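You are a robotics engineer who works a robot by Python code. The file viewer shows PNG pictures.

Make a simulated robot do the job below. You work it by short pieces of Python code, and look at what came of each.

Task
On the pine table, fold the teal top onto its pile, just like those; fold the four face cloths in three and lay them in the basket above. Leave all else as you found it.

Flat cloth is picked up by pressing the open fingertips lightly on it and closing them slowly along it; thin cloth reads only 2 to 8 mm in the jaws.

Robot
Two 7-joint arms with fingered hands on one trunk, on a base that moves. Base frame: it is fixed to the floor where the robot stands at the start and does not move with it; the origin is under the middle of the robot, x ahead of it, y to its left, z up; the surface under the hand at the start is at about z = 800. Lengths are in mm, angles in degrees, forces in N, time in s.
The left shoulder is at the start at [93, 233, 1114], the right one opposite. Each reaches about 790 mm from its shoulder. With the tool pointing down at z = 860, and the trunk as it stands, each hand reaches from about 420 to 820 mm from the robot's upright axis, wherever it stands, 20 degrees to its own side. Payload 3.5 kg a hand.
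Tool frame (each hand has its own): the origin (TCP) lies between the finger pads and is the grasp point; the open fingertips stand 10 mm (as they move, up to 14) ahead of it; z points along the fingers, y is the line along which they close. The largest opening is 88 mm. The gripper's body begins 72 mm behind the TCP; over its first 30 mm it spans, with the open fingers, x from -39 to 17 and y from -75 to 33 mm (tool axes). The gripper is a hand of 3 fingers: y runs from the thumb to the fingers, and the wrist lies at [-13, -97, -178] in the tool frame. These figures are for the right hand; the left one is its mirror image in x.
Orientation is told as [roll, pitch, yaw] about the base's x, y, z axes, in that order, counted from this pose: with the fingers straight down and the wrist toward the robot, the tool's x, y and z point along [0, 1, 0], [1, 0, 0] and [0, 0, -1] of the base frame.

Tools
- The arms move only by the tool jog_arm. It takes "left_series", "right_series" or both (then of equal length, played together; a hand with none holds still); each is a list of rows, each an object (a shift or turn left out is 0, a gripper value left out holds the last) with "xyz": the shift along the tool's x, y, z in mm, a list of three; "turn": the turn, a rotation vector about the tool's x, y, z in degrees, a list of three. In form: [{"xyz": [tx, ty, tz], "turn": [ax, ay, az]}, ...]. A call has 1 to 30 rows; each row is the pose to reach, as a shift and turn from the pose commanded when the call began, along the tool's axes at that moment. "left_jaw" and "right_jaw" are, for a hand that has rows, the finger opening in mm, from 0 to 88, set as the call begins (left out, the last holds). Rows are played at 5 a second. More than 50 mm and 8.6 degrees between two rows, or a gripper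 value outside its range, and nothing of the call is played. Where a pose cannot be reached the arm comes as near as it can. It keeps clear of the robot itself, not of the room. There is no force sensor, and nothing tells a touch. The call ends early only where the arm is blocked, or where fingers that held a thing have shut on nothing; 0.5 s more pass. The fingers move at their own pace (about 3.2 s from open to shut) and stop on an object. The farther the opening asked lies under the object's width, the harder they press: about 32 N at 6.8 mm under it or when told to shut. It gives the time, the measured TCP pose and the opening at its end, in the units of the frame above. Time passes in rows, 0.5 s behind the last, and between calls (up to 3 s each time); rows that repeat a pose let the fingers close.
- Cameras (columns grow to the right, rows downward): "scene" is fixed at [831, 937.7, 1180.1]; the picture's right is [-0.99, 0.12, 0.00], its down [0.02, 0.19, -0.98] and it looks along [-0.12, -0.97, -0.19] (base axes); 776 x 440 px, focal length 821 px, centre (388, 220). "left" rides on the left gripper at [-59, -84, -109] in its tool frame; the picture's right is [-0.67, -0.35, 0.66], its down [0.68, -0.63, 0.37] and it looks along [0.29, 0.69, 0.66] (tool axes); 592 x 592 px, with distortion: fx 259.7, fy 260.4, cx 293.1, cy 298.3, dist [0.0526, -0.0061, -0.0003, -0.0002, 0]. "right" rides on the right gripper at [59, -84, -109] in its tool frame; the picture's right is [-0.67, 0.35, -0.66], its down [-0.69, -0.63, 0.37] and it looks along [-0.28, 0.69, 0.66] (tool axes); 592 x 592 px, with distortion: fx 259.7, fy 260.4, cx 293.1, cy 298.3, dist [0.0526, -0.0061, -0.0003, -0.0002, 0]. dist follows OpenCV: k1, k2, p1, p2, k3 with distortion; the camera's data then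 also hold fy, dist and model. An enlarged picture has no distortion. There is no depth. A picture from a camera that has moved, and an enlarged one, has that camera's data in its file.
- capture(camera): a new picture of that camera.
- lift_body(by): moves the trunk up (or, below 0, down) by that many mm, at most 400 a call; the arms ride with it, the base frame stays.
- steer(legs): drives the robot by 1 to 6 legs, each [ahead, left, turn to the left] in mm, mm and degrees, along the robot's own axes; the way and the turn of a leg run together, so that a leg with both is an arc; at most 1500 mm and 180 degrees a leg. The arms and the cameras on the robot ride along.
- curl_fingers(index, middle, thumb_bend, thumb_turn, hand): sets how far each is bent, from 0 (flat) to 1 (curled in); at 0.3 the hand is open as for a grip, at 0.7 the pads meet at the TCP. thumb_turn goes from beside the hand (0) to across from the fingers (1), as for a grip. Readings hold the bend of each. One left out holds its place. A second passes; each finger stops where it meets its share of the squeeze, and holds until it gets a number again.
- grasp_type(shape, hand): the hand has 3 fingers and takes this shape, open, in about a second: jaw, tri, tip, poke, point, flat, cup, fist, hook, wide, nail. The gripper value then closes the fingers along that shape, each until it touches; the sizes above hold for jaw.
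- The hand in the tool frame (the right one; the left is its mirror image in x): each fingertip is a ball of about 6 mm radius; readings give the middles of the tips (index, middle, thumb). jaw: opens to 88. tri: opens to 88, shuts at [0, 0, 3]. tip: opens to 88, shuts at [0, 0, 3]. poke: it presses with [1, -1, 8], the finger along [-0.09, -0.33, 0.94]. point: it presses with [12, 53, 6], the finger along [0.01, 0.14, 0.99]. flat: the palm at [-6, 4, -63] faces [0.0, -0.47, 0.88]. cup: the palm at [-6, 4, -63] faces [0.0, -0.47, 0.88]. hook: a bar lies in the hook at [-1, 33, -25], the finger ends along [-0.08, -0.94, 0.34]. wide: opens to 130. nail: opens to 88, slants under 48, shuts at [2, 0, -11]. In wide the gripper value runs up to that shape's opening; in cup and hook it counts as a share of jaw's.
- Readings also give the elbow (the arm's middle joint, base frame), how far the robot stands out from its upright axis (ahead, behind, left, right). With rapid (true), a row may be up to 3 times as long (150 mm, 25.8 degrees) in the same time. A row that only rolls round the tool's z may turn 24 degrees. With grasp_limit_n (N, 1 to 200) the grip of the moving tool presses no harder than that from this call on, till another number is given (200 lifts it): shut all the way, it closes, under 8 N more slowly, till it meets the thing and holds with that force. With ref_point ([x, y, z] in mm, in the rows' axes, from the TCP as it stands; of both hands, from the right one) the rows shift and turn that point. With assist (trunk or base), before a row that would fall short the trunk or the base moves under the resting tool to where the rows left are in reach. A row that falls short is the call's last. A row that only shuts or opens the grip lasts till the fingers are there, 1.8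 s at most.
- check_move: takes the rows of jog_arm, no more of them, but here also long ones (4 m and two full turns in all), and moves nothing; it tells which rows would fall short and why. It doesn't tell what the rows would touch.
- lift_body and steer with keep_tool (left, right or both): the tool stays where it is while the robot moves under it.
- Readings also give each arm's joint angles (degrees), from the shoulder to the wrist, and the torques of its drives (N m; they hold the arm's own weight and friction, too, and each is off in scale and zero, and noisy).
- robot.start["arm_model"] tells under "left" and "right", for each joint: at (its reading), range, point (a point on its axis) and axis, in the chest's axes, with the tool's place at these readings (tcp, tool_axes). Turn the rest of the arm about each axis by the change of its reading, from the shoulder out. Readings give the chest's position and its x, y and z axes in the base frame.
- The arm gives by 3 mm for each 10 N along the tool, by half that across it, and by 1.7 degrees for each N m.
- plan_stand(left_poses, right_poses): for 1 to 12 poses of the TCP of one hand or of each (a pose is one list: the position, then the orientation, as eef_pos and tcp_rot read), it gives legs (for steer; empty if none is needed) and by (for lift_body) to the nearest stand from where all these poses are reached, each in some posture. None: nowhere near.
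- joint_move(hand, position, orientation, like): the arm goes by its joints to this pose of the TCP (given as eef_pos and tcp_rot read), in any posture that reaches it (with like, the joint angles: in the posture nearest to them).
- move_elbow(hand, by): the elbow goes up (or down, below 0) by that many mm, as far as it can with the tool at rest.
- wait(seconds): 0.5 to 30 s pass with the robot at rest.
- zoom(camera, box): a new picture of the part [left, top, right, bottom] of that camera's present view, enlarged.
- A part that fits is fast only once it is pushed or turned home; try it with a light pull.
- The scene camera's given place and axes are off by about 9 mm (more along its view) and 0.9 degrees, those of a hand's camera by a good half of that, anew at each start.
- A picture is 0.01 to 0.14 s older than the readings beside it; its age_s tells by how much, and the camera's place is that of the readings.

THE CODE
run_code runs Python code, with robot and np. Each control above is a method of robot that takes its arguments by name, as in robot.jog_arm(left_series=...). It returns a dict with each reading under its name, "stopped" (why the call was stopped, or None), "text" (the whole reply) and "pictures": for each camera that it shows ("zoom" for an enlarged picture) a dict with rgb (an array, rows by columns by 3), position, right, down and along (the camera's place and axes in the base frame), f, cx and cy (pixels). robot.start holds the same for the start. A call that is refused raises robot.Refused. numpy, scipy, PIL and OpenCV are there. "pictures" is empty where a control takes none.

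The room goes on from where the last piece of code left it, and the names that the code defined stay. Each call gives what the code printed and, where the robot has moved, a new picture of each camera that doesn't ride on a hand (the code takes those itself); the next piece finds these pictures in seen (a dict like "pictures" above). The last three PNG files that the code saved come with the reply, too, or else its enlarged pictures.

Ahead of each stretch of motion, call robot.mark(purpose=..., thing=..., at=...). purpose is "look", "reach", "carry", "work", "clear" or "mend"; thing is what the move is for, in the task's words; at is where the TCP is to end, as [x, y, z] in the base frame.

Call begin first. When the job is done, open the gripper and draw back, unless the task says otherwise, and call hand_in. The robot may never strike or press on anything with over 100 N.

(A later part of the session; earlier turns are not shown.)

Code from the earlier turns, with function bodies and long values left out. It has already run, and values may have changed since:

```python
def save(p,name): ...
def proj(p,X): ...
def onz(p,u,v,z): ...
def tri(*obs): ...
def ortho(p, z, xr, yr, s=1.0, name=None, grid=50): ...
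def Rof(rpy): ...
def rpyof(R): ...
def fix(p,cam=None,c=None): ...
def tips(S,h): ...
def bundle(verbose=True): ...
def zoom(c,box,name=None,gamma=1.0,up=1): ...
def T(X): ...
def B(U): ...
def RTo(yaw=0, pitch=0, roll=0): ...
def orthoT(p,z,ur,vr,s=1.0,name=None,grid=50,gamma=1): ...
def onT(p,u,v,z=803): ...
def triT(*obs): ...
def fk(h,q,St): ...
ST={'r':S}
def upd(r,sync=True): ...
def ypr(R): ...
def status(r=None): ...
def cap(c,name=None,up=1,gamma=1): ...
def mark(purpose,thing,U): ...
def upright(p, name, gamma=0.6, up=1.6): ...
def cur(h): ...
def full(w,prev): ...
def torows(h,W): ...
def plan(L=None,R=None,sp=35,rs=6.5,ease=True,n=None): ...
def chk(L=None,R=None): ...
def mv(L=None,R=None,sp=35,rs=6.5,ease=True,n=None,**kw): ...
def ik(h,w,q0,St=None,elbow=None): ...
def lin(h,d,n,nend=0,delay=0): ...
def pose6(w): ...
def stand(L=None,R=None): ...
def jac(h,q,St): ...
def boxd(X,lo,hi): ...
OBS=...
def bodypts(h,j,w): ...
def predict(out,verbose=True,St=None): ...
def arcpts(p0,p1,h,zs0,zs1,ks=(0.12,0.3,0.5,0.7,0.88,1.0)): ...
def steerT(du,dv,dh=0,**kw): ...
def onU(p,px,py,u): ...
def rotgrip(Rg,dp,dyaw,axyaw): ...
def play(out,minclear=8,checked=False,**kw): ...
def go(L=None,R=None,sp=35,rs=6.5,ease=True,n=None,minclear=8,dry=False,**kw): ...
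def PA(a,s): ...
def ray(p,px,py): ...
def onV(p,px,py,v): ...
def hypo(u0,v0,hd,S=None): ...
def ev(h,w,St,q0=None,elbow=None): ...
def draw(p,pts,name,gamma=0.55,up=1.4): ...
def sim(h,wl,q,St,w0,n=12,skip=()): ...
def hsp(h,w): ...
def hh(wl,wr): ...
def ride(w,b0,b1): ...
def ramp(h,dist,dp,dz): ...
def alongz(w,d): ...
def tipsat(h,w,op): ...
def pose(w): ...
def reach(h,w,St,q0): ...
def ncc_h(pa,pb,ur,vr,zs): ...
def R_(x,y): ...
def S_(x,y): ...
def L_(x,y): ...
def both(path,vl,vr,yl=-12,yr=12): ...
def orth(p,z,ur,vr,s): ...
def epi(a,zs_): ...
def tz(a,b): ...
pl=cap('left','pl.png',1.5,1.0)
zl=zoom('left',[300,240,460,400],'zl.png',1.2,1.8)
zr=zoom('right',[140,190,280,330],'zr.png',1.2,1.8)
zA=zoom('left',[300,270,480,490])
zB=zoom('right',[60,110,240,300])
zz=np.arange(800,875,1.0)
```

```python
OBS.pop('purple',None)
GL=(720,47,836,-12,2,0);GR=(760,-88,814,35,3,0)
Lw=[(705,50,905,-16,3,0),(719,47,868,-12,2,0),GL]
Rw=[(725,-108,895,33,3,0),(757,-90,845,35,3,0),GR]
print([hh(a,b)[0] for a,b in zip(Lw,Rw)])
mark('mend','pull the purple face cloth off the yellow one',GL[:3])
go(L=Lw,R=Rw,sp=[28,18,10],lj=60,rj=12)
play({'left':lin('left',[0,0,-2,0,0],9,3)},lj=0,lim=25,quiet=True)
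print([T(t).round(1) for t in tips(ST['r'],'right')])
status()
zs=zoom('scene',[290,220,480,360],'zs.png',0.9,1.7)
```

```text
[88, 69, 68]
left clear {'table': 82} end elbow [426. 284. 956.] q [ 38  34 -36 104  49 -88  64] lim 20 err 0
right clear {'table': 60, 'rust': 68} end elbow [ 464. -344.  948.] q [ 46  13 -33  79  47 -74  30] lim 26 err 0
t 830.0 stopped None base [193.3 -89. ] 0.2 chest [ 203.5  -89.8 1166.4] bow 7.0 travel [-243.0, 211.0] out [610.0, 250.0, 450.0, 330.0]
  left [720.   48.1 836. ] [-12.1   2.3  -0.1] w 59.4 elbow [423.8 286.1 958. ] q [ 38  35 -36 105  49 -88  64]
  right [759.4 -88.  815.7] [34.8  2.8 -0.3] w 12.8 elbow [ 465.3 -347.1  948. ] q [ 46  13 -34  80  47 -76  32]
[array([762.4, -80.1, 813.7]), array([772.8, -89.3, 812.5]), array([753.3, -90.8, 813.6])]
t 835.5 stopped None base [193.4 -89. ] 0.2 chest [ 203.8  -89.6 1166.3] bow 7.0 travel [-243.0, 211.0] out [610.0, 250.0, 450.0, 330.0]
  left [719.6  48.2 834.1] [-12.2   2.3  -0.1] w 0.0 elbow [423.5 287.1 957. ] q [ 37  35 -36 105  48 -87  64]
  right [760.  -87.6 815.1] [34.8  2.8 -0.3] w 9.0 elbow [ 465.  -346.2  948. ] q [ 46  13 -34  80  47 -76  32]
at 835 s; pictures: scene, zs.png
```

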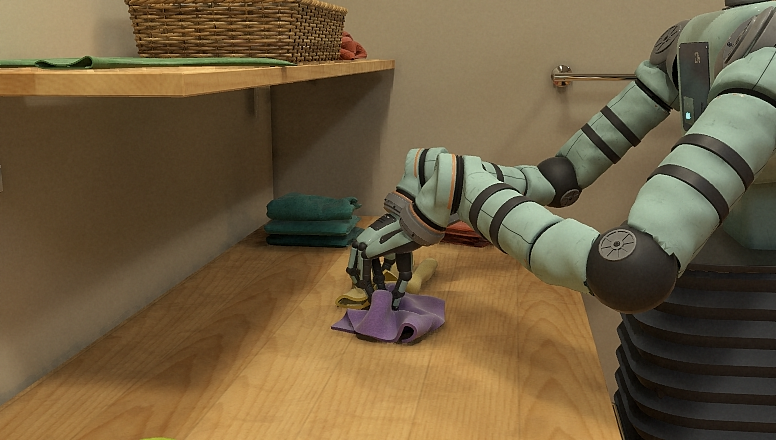

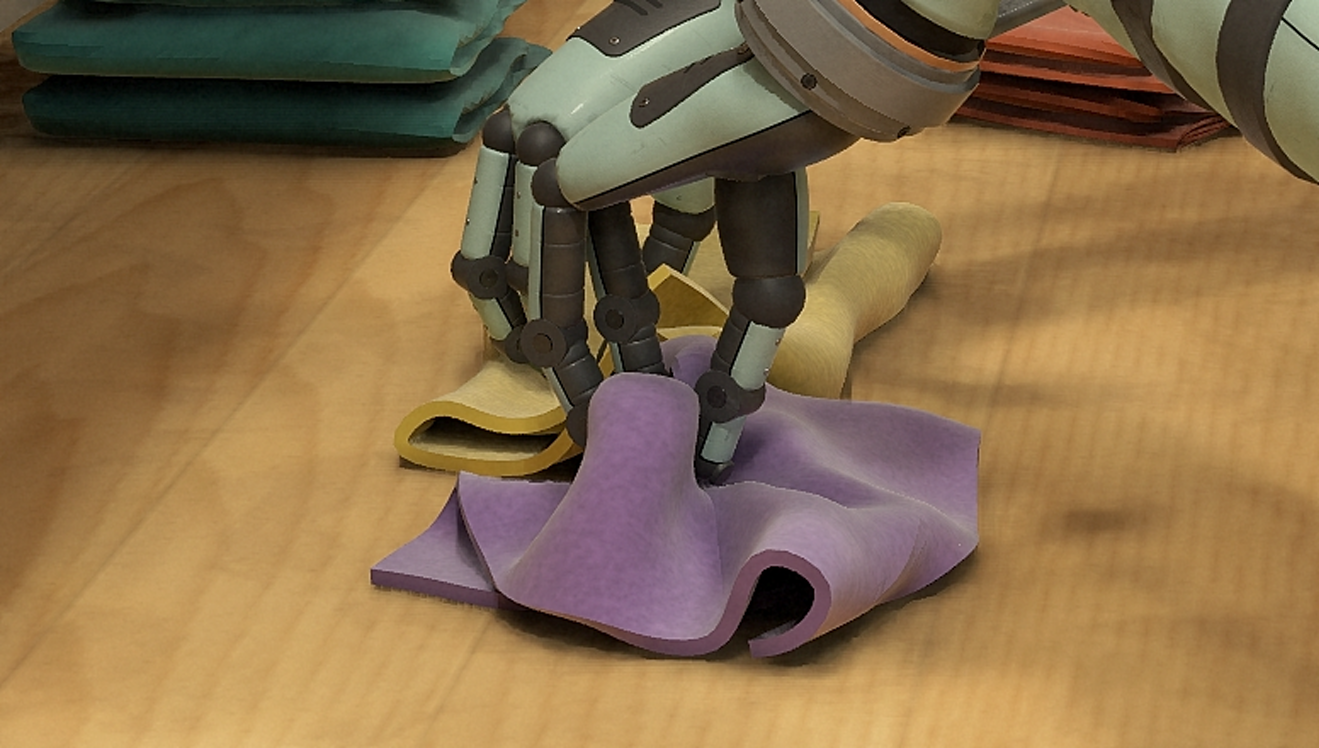

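```python
Wl=lin('left',[-14,62,10,0,0],10,0,2);Wr=lin('right',[0,0,-2.5,0,0],2,10)
play({'left':Wl,'right':Wr})
print([T(t).round(1) for t in tips(ST['r'],'right')])
zs=zoom('scene',[290,220,480,360],'zs.png',0.9,1.5)
pl=cap('left','pl.png',1.5,1.1);pr=cap('right','pr.png',1.5,1.1)
```

```text
t 838.4 stopped None base [193.4 -89. ] 0.2 chest [ 203.6  -89.8 1166.3] bow 7.0 travel [-243.0, 211.0] out [610.0, 250.0, 500.0, 330.0]
  left [705.9 108.4 843.7] [-12.1   2.3  -0.2] w 0.0 elbow [394.5 333.1 972. ] q [ 32  44 -31 110  54 -84  60]
  right [759.3 -86.3 814.6] [34.8  3.1 -0.1] w 7.2 elbow [ 464.1 -346.4  948. ] q [ 46  13 -34  80  47 -75  32]
[array([764.3, -77.5, 813. ]), array([771.6, -89.4, 812.2]), array([752.9, -88.7, 812.7])]
at 839 s; pictures: scene, zs.png, pl.png, pr.png
```

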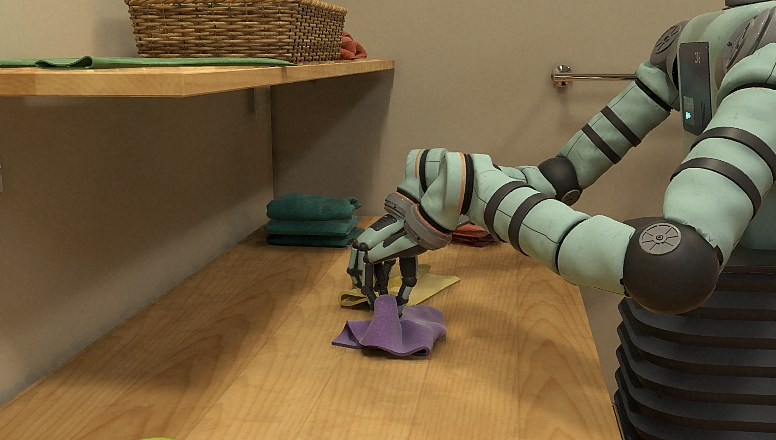

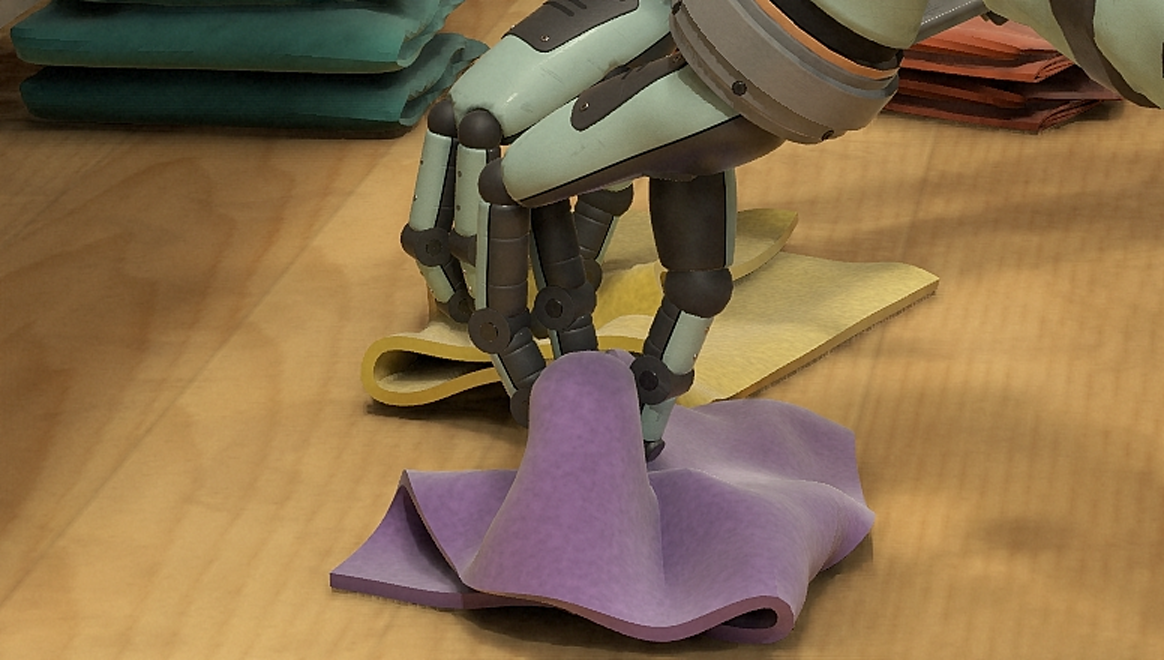

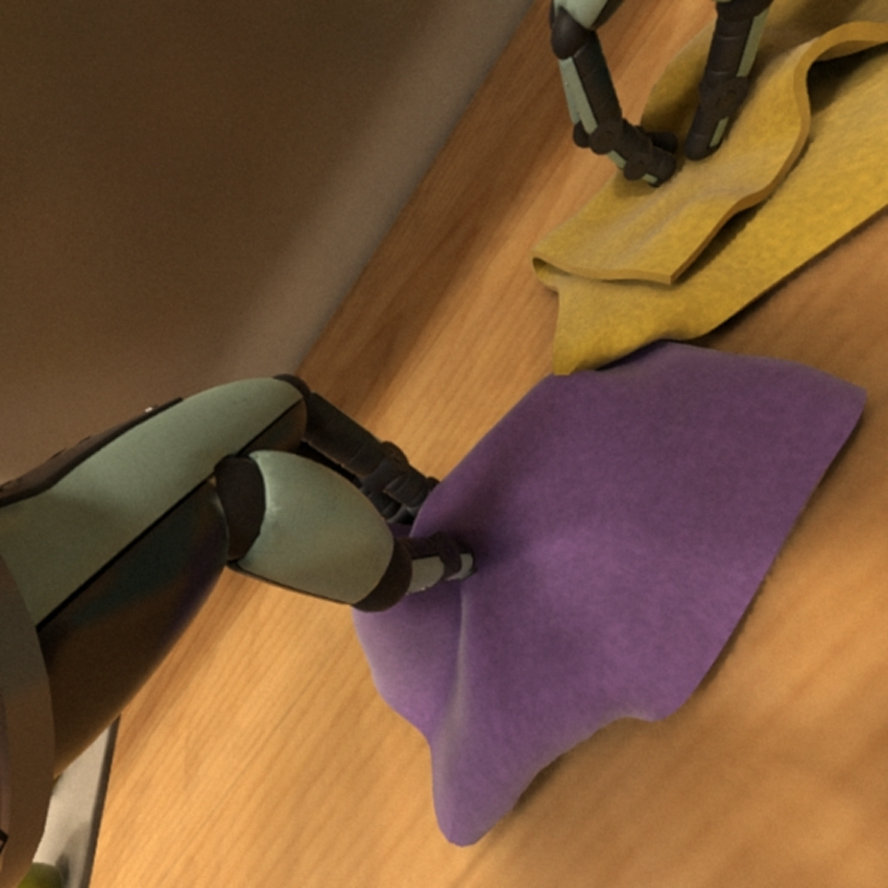

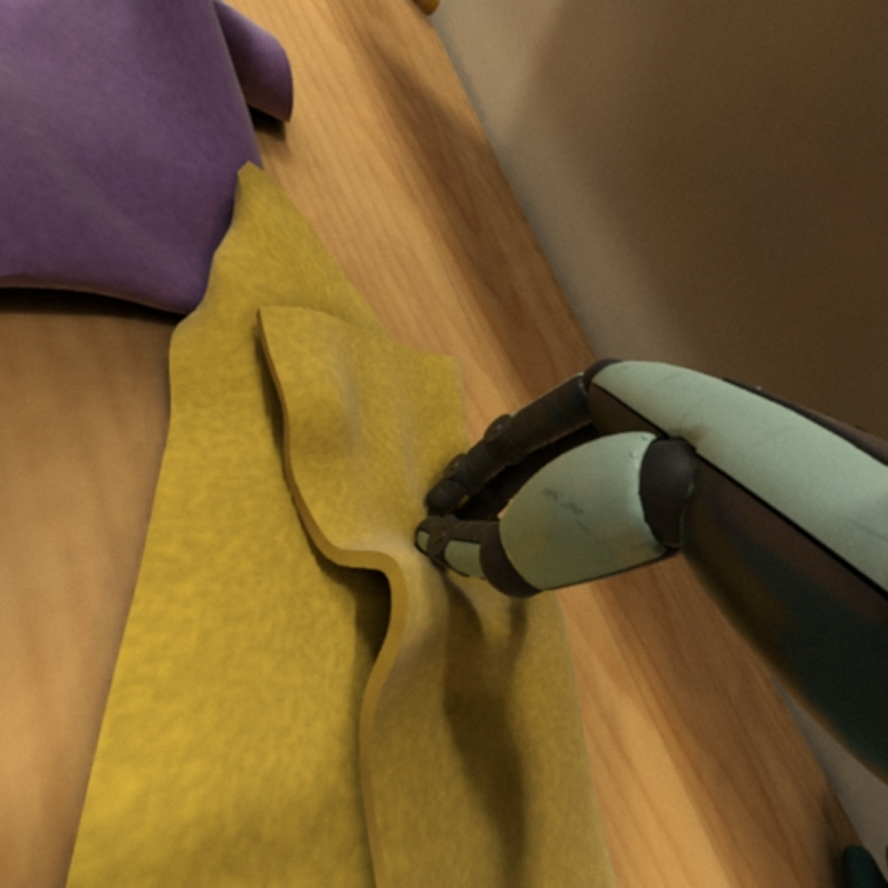

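```python
print('snag',triT((pl,556/1.5,374/1.5),(pr,248/1.5,163/1.5)),'hem entry',triT((pl,680/1.5,342/1.5),(pr,178/1.5,322/1.5)),'flap corner',triT((pl,672/1.5,282/1.5),(pr,261/1.5,309/1.5)))
orthoT(pl,806,(600,840),(-200,130),3,'o1.png',gamma=1.2)
orthoT(pr,806,(600,840),(-200,130),3,'o2.png',gamma=1.2)
```

```text
snag (array([714.9,  34.1, 834.6]), [0.2, 0.2]) hem entry (array([696.1,  -3.7, 806.9]), [2.4, 2.4]) flap corner (array([705. , -14.2, 828.2]), [1.5, 1.5])
at 839 s; pictures: o1.png, o2.png
```

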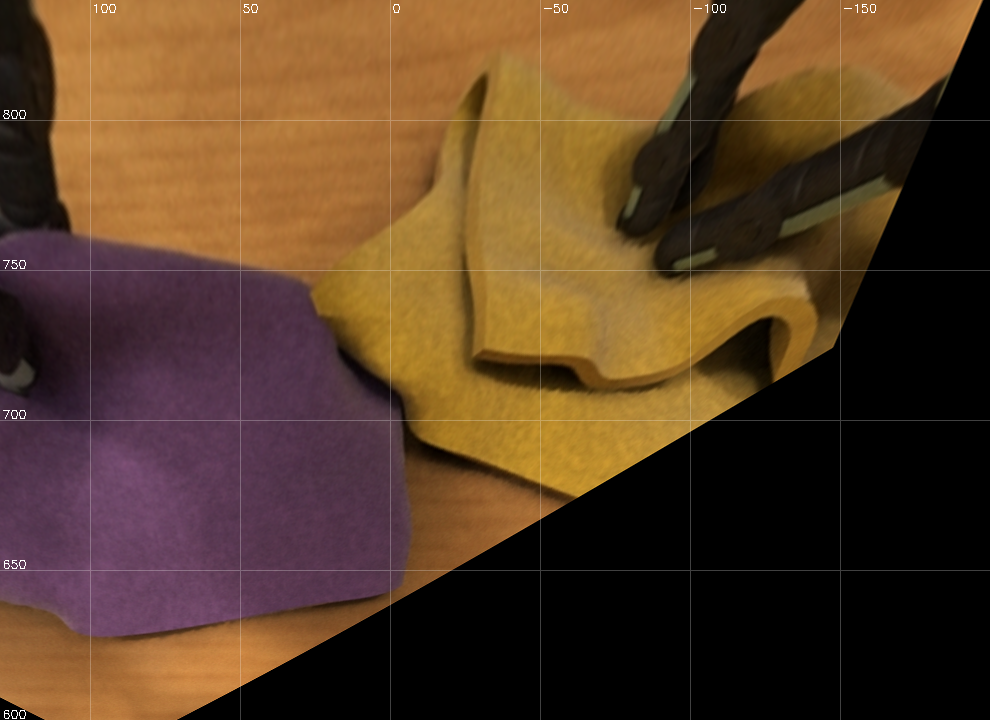

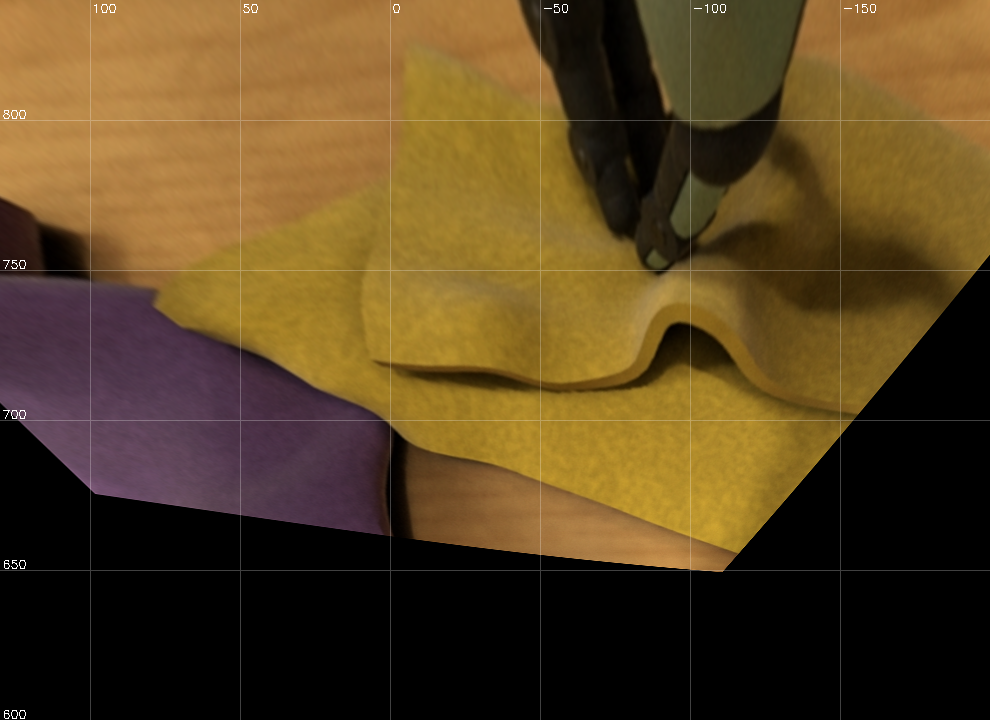

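```python
GR=(679,-100,808.5,35,3,0)
go(R=[(757,-88,842,35,3,0),(715,-95,852,35,3,0),(679,-100,835,35,3,0),GR],sp=[14,20,16,8],quiet=True)
print([T(t).round(1) for t in tips(ST['r'],'right')])
play({'left':lin('left',[8,32,4,0,0],8,1)})
print([T(t).round(1) for t in tips(ST['r'],'right')])
pl=cap('left','pl.png',1.5,1.1);pr=cap('right','pr.png',1.5,1.1)
```

```text
right clear {'table': 44, 'rust': 73} end elbow [ 412. -378.  913.] q [ 34  17 -36 100  44 -83  40] lim 36 err 0
[array([685.7, -88.6, 810.1]), array([ 693.2, -100.2,  809.9]), array([ 668.5, -105.7,  809.5])]
t 844.0 stopped None base [193.3 -89. ] 0.2 chest [ 202.9  -89.9 1166.3] bow 7.0 travel [-243.0, 211.0] out [560.0, 250.0, 520.0, 360.0]
  left [713.7 139.9 847.6] [-12.2   2.3  -0.2] w 0.0 elbow [388.1 349.  984. ] q [ 31  48 -29 108  57 -79  55]
  right [678.7 -98.3 812.6] [35.   3.2  0. ] w 13.0 elbow [ 412.6 -378.1  912. ] q [ 34  16 -36 101  44 -84  41]
[array([686. , -87.2, 810.3]), array([694.4, -98.7, 810.8]), array([ 668.9, -103.3,  810.5])]
at 844 s; pictures: scene, pl.png, pr.png
```

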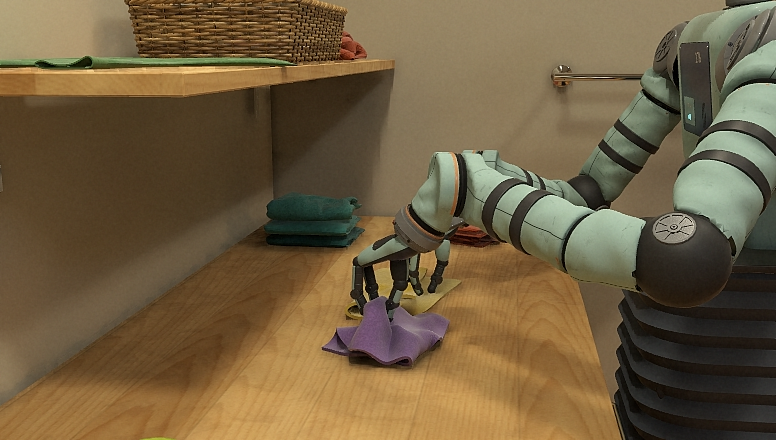

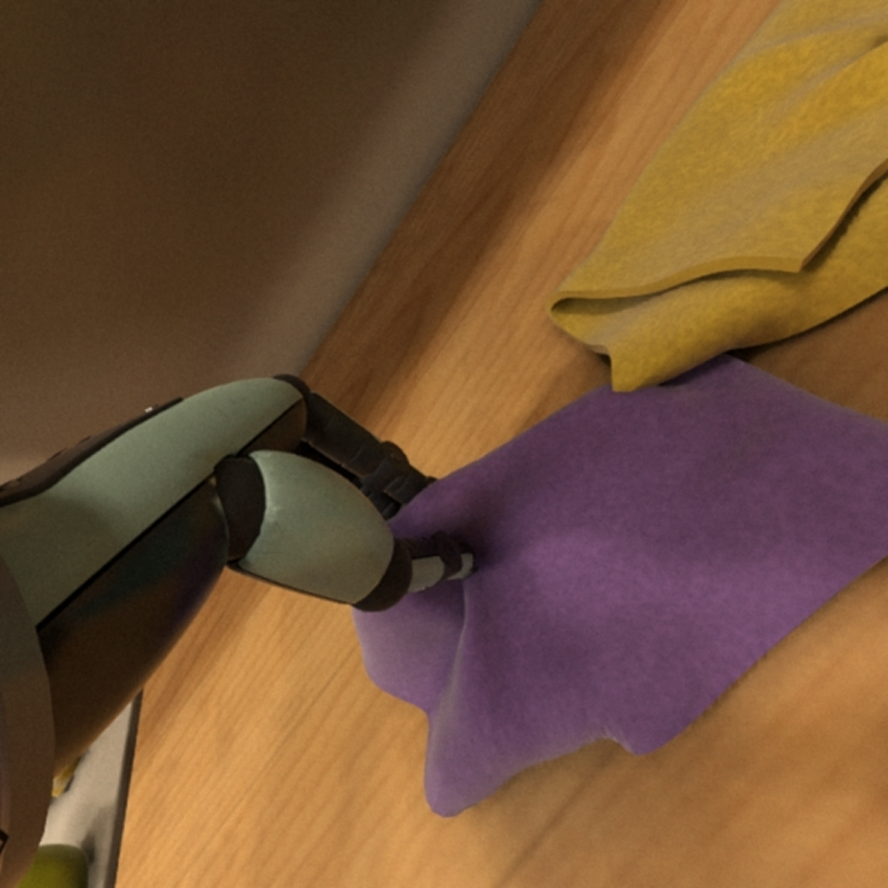

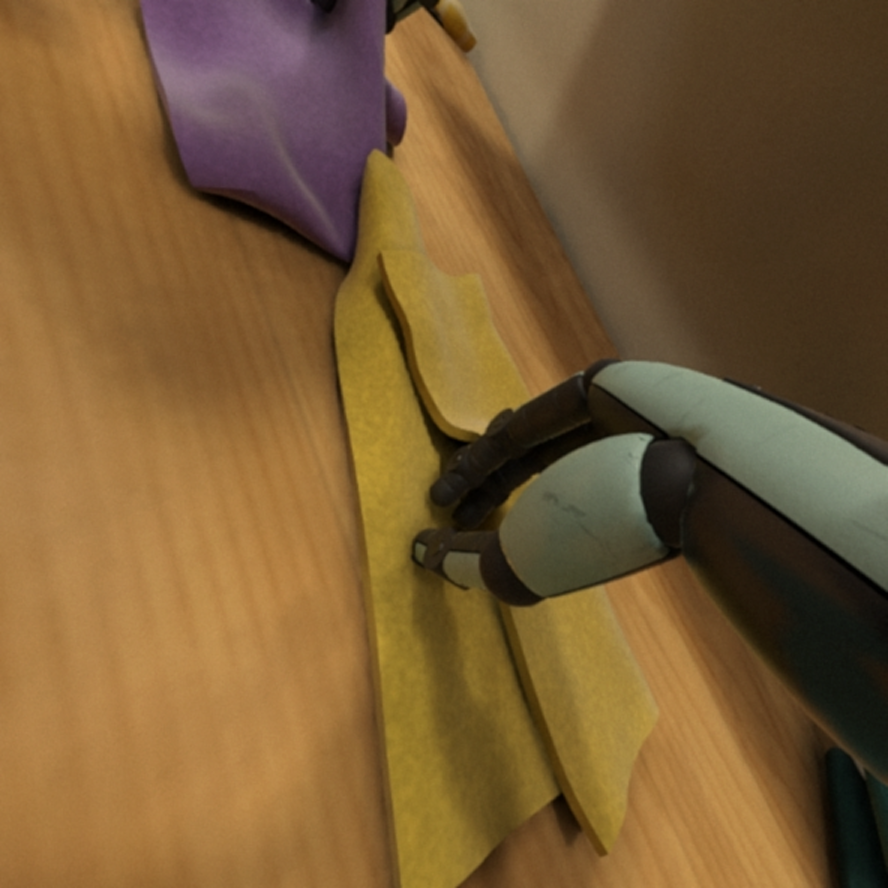

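```python
print('snag',triT((pl,618/1.5,391/1.5),(pr,376/1.5,150/1.5)))
print([k for k in ST['r'].keys()])
z1=zoom('left',[370,210,500,300],'z1.png',1.3,1.6)
z2=zoom('right',[200,70,300,200],'z2.png',1.3,1.5)
```

```text
snag (array([697.8,  61.3, 836. ]), [0.9, 0.9])
['stopped', 'text', 'clock', 'left_eef_pos', 'left_tcp_rot', 'left_grip_width', 'left_shape', 'left_bend', 'left_fingertips', 'left_joint angles', 'left_joint torques', 'left_elbow', 'right_eef_pos', 'right_tcp_rot', 'right_grip_width', 'right_shape', 'right_bend', 'right_fingertips', 'right_joint angles', 'right_joint torques', 'right_elbow', "left joints allow a turn about the tool's z of", 'trunk travel left (down, up)', 'robot x, y, heading', 'stands out', 'chest position', 'chest axes', 'pictures']
at 844 s; pictures: z1.png, z2.png
```

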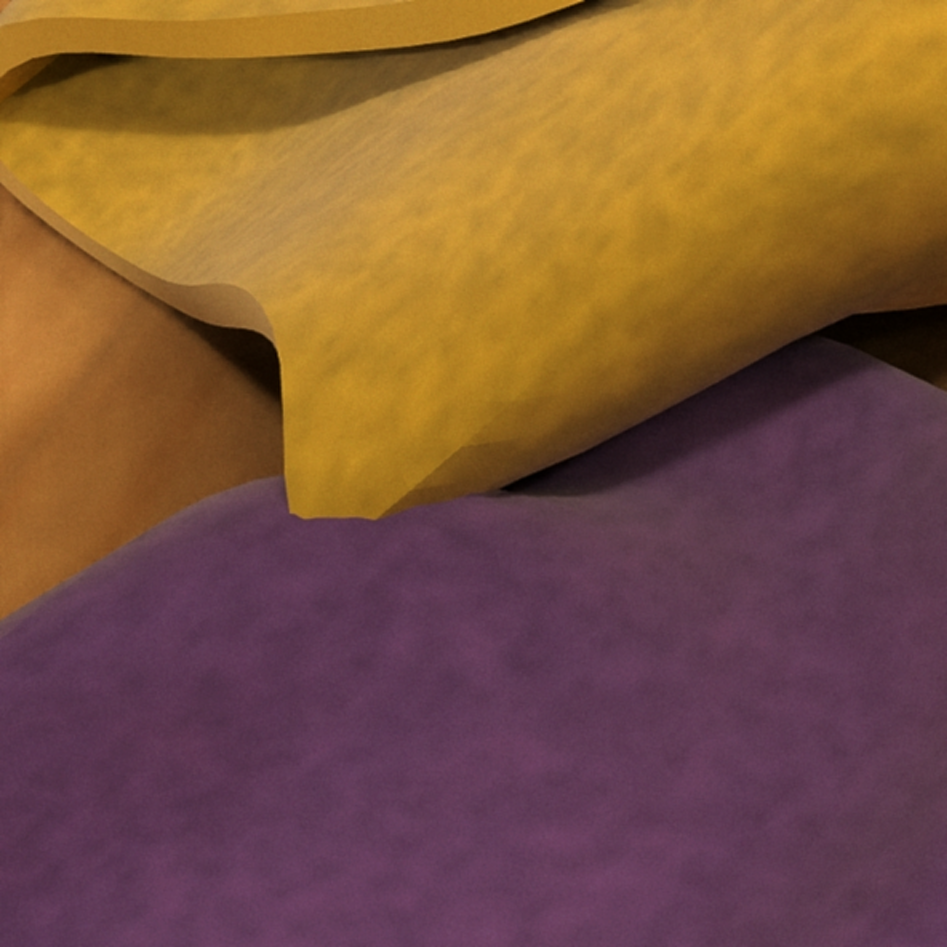

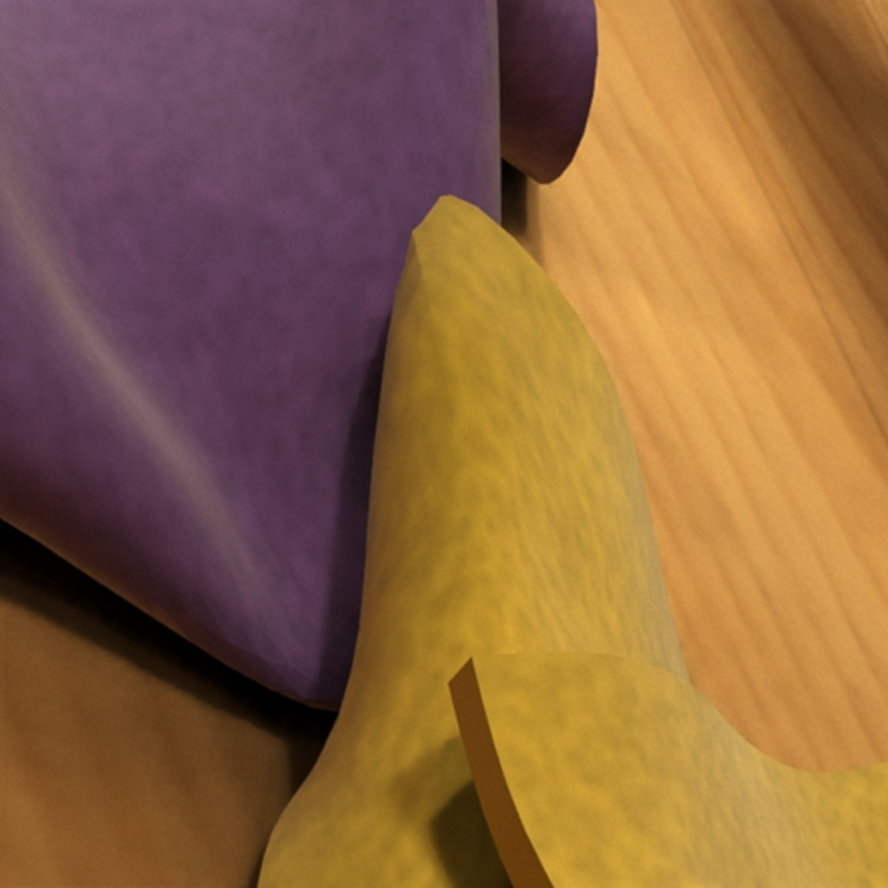

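```python
zs=zoom('scene',[310,240,480,380],'zs.png',0.9,1.7)
orthoT(pr,805,(580,840),(-290,110),3,'o2.png',gamma=1.2)
orthoT(pl,805,(580,840),(-200,200),3,'o1.png',gamma=1.2)
print(ST['r']['left_joint torques'],ST['r']['right_joint torques'])
```

```text
[10.26, 7.86, 7.23, 1.99, -0.88, -0.99, -0.21] [5.2, 2.31, 1.89, 0.65, -0.16, -1.24, 0.09]
at 844 s; pictures: zs.png, o2.png, o1.png
```

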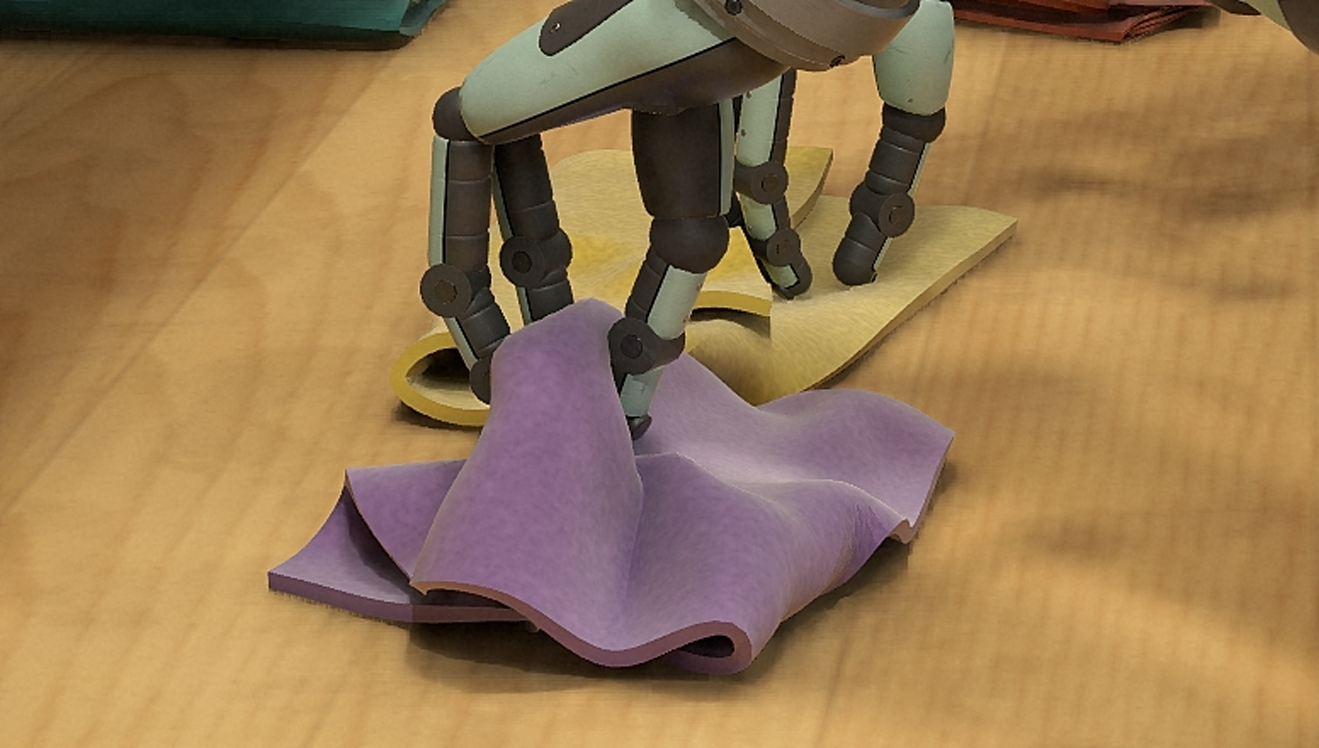

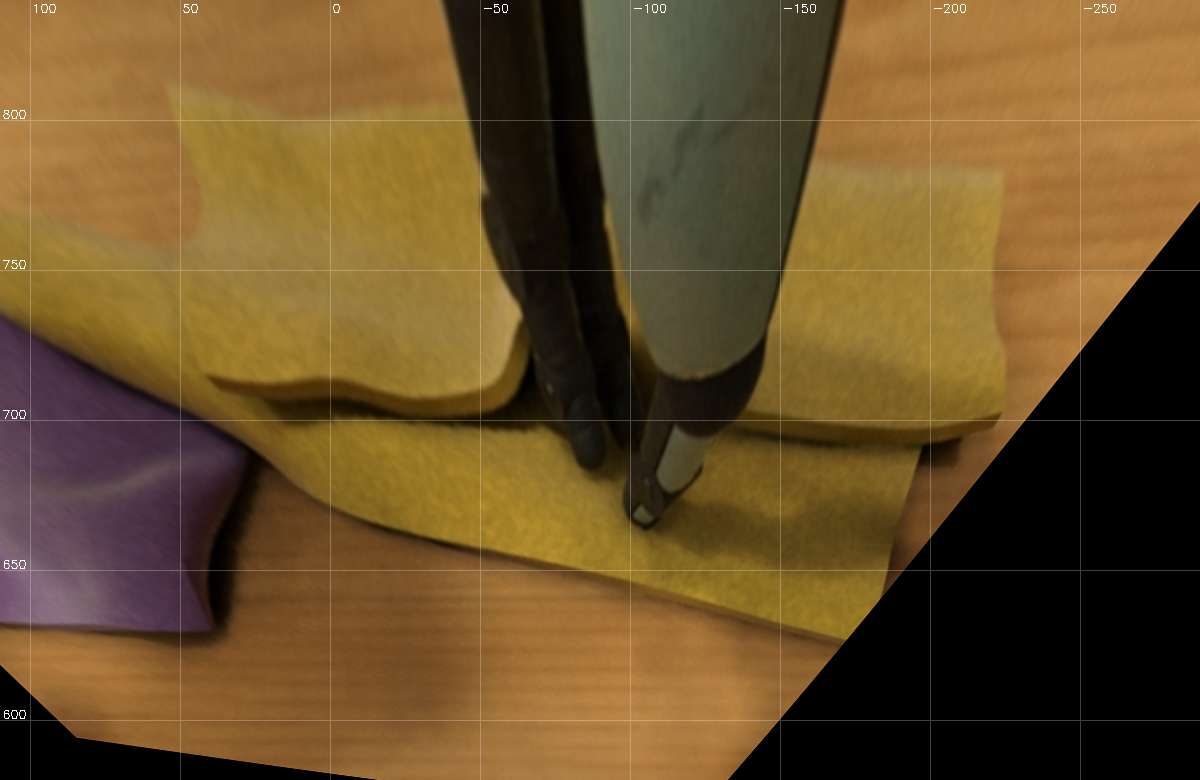

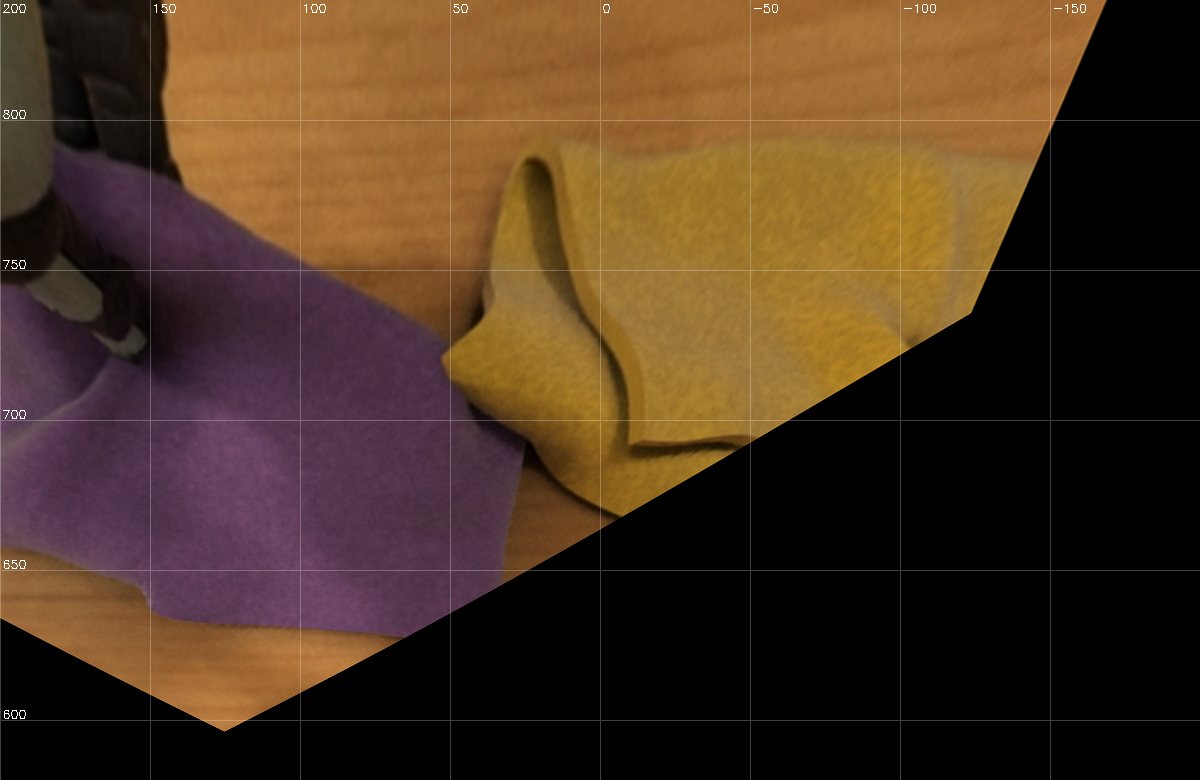

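```python
go(L=[(712,130,846,-12,2,0)],R=[(674,-97,820,20,2,0)],n=5,rj=33,quiet=True)
go(R=[(674,-97,810.3,20,1,0)],sp=6,quiet=True)
print([T(t).round(1) for t in tips(ST['r'],'right')])
play({'right':lin('right',[0,0,-1,0,0],6,2)},rj=0,lim=30,quiet=True)
play({'left':lin('left',[6,38,4,0,0],10,1),'right':lin('right',[0,0,12,0,0],3,8)})
print(ST['r']['left_joint torques'],ST['r']['right_joint torques'])
pl=cap('left','pl.png',1.5,1.1);pr=cap('right','pr.png',1.5,1.1)
```

```text
left clear {'table': 92} end elbow [393. 343. 979.] q [ 32  46 -30 108  56 -81  57] lim 36 err 0
right clear {'table': 35, 'rust': 85} end elbow [ 399. -345.  901.] q [ 32  10 -35 102  35 -96  57] lim 32 err 0
right clear {'table': 39, 'rust': 92} end elbow [ 408. -356.  907.] q [ 34  12 -38 101  36 -94  60] lim 35 err 0
[array([693.6, -84. , 810.8]), array([698.6, -97.6, 809.5]), array([ 652.1, -104.1,  810.1])]
t 852.2 stopped None base [193.3 -89. ] 0.2 chest [ 203.9  -89.2 1166.5] bow 7.0 travel [-243.0, 211.0] out [560.0, 250.0, 530.0, 330.0]
  left [717.7 167.5 849.3] [-12.2   2.3  -0.3] w 0.0 elbow [380.3 362.4 993.9] q [ 30  51 -27 107  60 -76  51]
  right [673.8 -94.2 821.7] [20.1  1.1  0.2] w 0.0 elbow [ 409.9 -352.9  907. ] q [ 34  12 -37 102  37 -97  60]
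[10.3, 7.63, 6.77, 0.85, -1.01, -0.96, -0.27] [8.65, 1.14, 3.74, 3.22, -0.84, -1.23, 0.0]
at 852 s; pictures: scene, pl.png, pr.png
```

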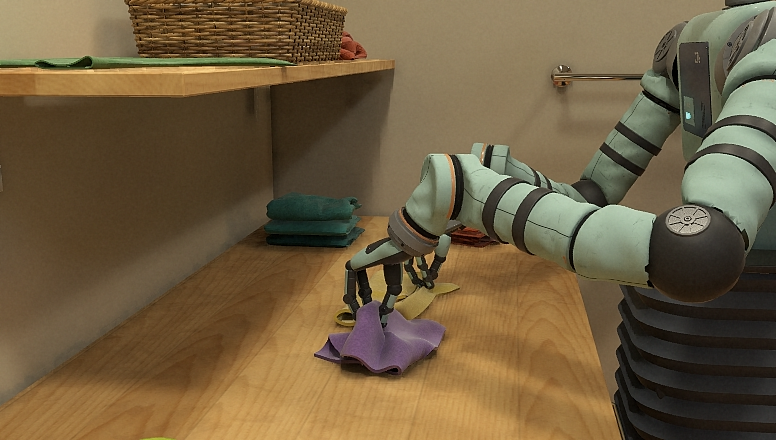

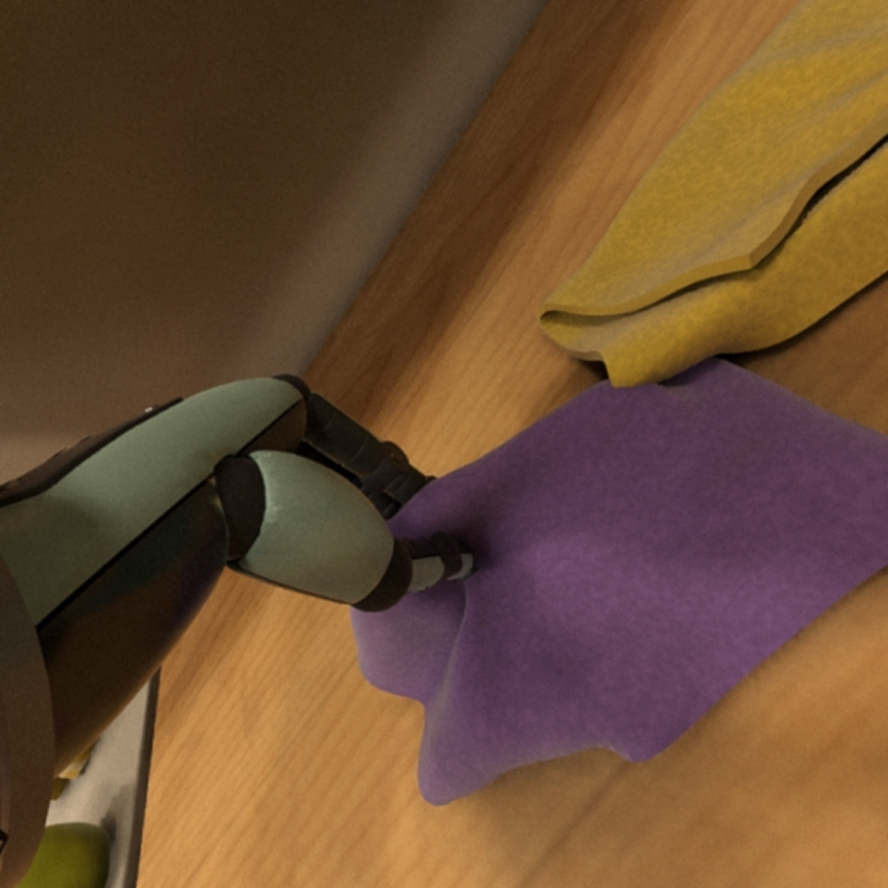

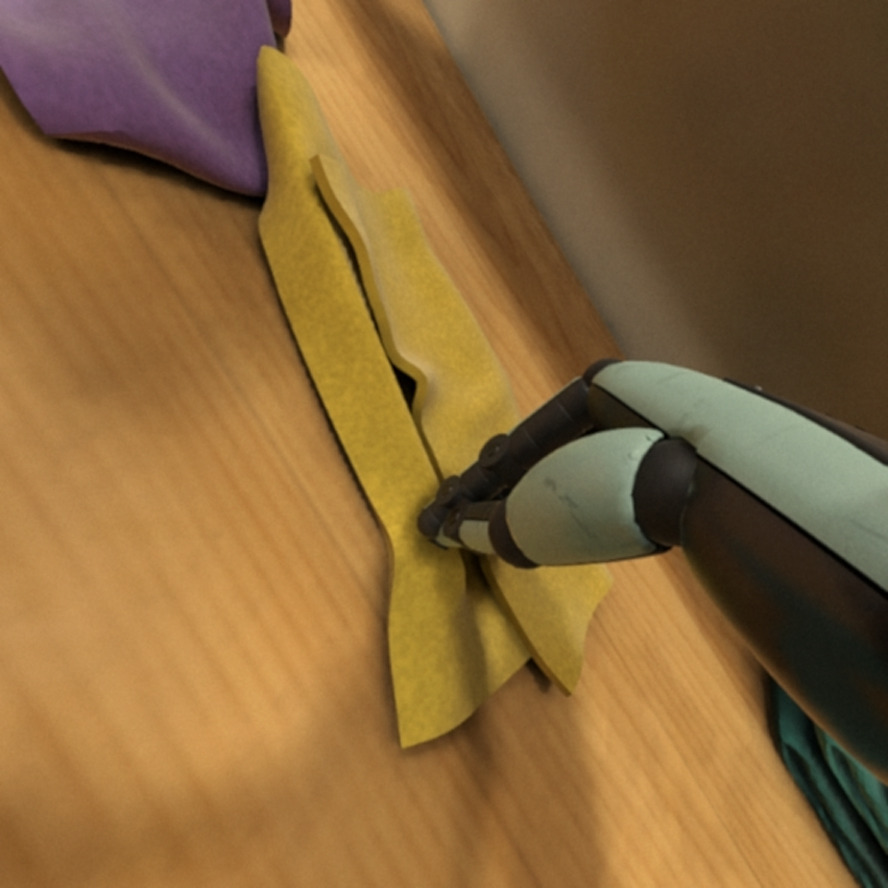

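```python
print('snag',triT((pl,615/1.5,386/1.5),(pr,266/1.5,46/1.5)),'right corner',onT(pr,402/1.5,747/1.5,805))
z1=zoom('right',[230,300,360,430],'z1.png',1.2,1.5)
z2=zoom('scene',[390,255,470,315],'z2.png',0.9,1.6)
print([T(t).round(1) for t in tips(ST['r'],'right')],cur('right'),cur('left'))
```

```text
snag (array([701.9,  88.8, 840.8]), [0.7, 0.7]) right corner [ 625.9 -140.4  805. ]
[array([668.9, -90.3, 820.9]), array([ 683. , -101.8,  816.9]), array([673.3, -96.3, 820.1])] [674.  -97.  821.3  20.    1.    0. ] [718. 168. 850. -12.   2.   0.]
at 852 s; pictures: z1.png, z2.png
```

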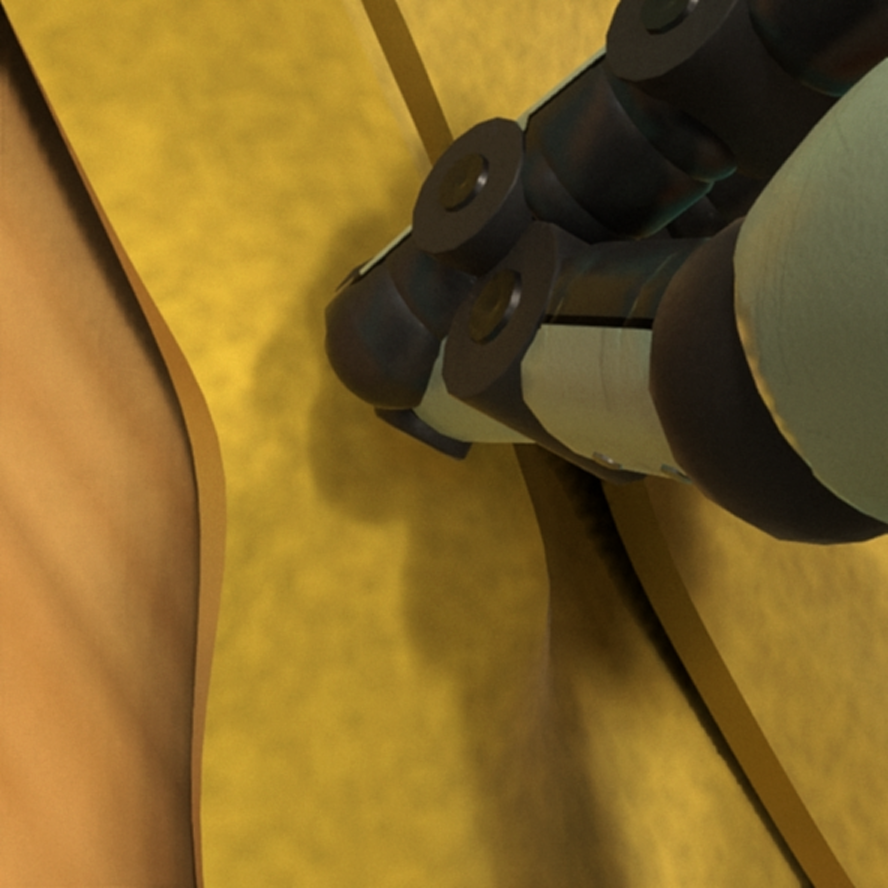

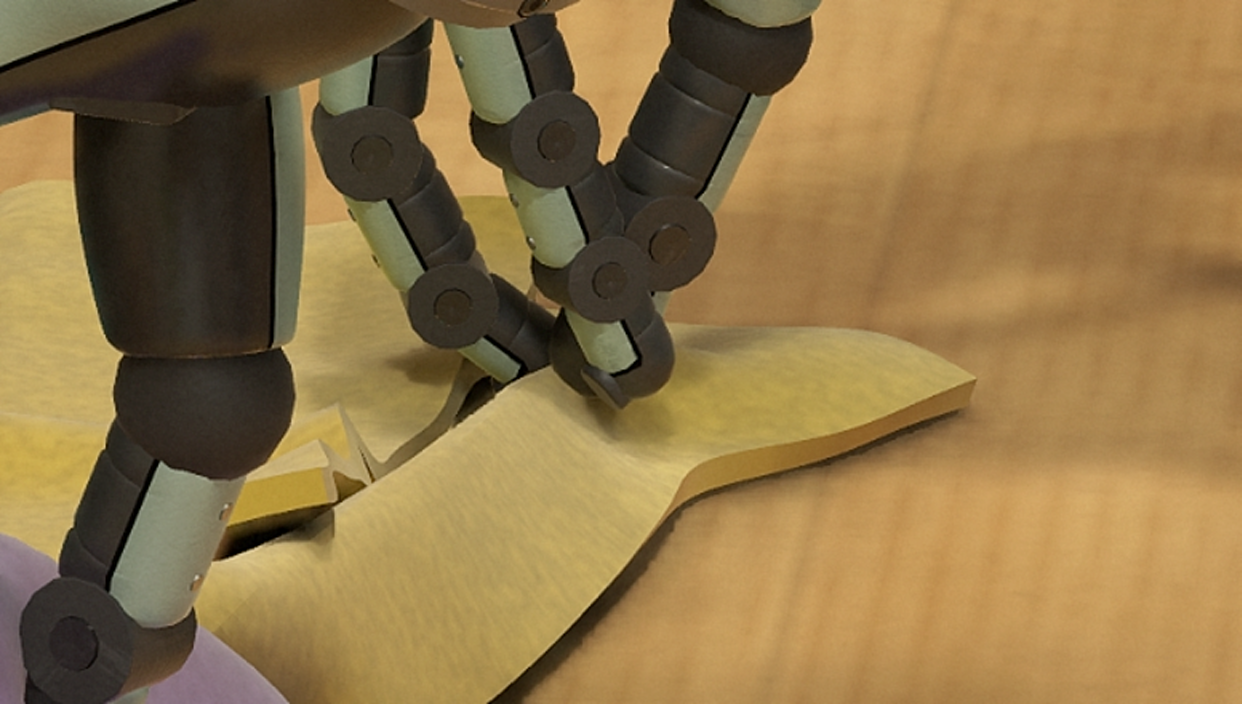

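```python
go(L=[(716,160,848,-12,2,0),(716,160,848,-12,2,0)],R=[(676,-92,850,18,2,0),(700,10,880,10,2,0)],sp=[12,22],rj=70)
print(hh(cur('left'),(705,20,811,8,1,0)))
pl=cap('left');pr=cap('right')
orthoT(pr,812,(600,840),(-170,140),3,'o2.png',gamma=1.2)
orthoT(pl,812,(600,840),(-170,140),3,'o1.png',gamma=1.2)
```

```text
left clear {'table': 94} end elbow [385. 359. 989.] q [ 31  50 -28 107  59 -77  52] lim 37 err 0
right clear {'table': 40, 'rust': 92} end elbow [ 450. -242.  951.] q [  49   -7  -36   84   30 -107   76] lim 16 err 0
t 854.6 stopped None base [193.3 -89. ] 0.2 chest [ 204.   -88.8 1167.4] bow 7.0 travel [-243.0, 211.0] out [570.0, 250.0, 530.0, 300.0]
  left [716.3 161.3 847.5] [-12.2   2.3  -0.1] w 0.0 elbow [381.1 359.5 992. ] q [ 30  50 -27 108  58 -77  52]
  right [699.9  10.8 879.2] [10.3  1.8 -0.1] w 69.3 elbow [ 492.3 -278.7  984. ] q [  58    3  -49   85   44 -107   90]
(24, 17, 17, 'shelf', 186)
at 855 s; pictures: scene, o2.png, o1.png
```

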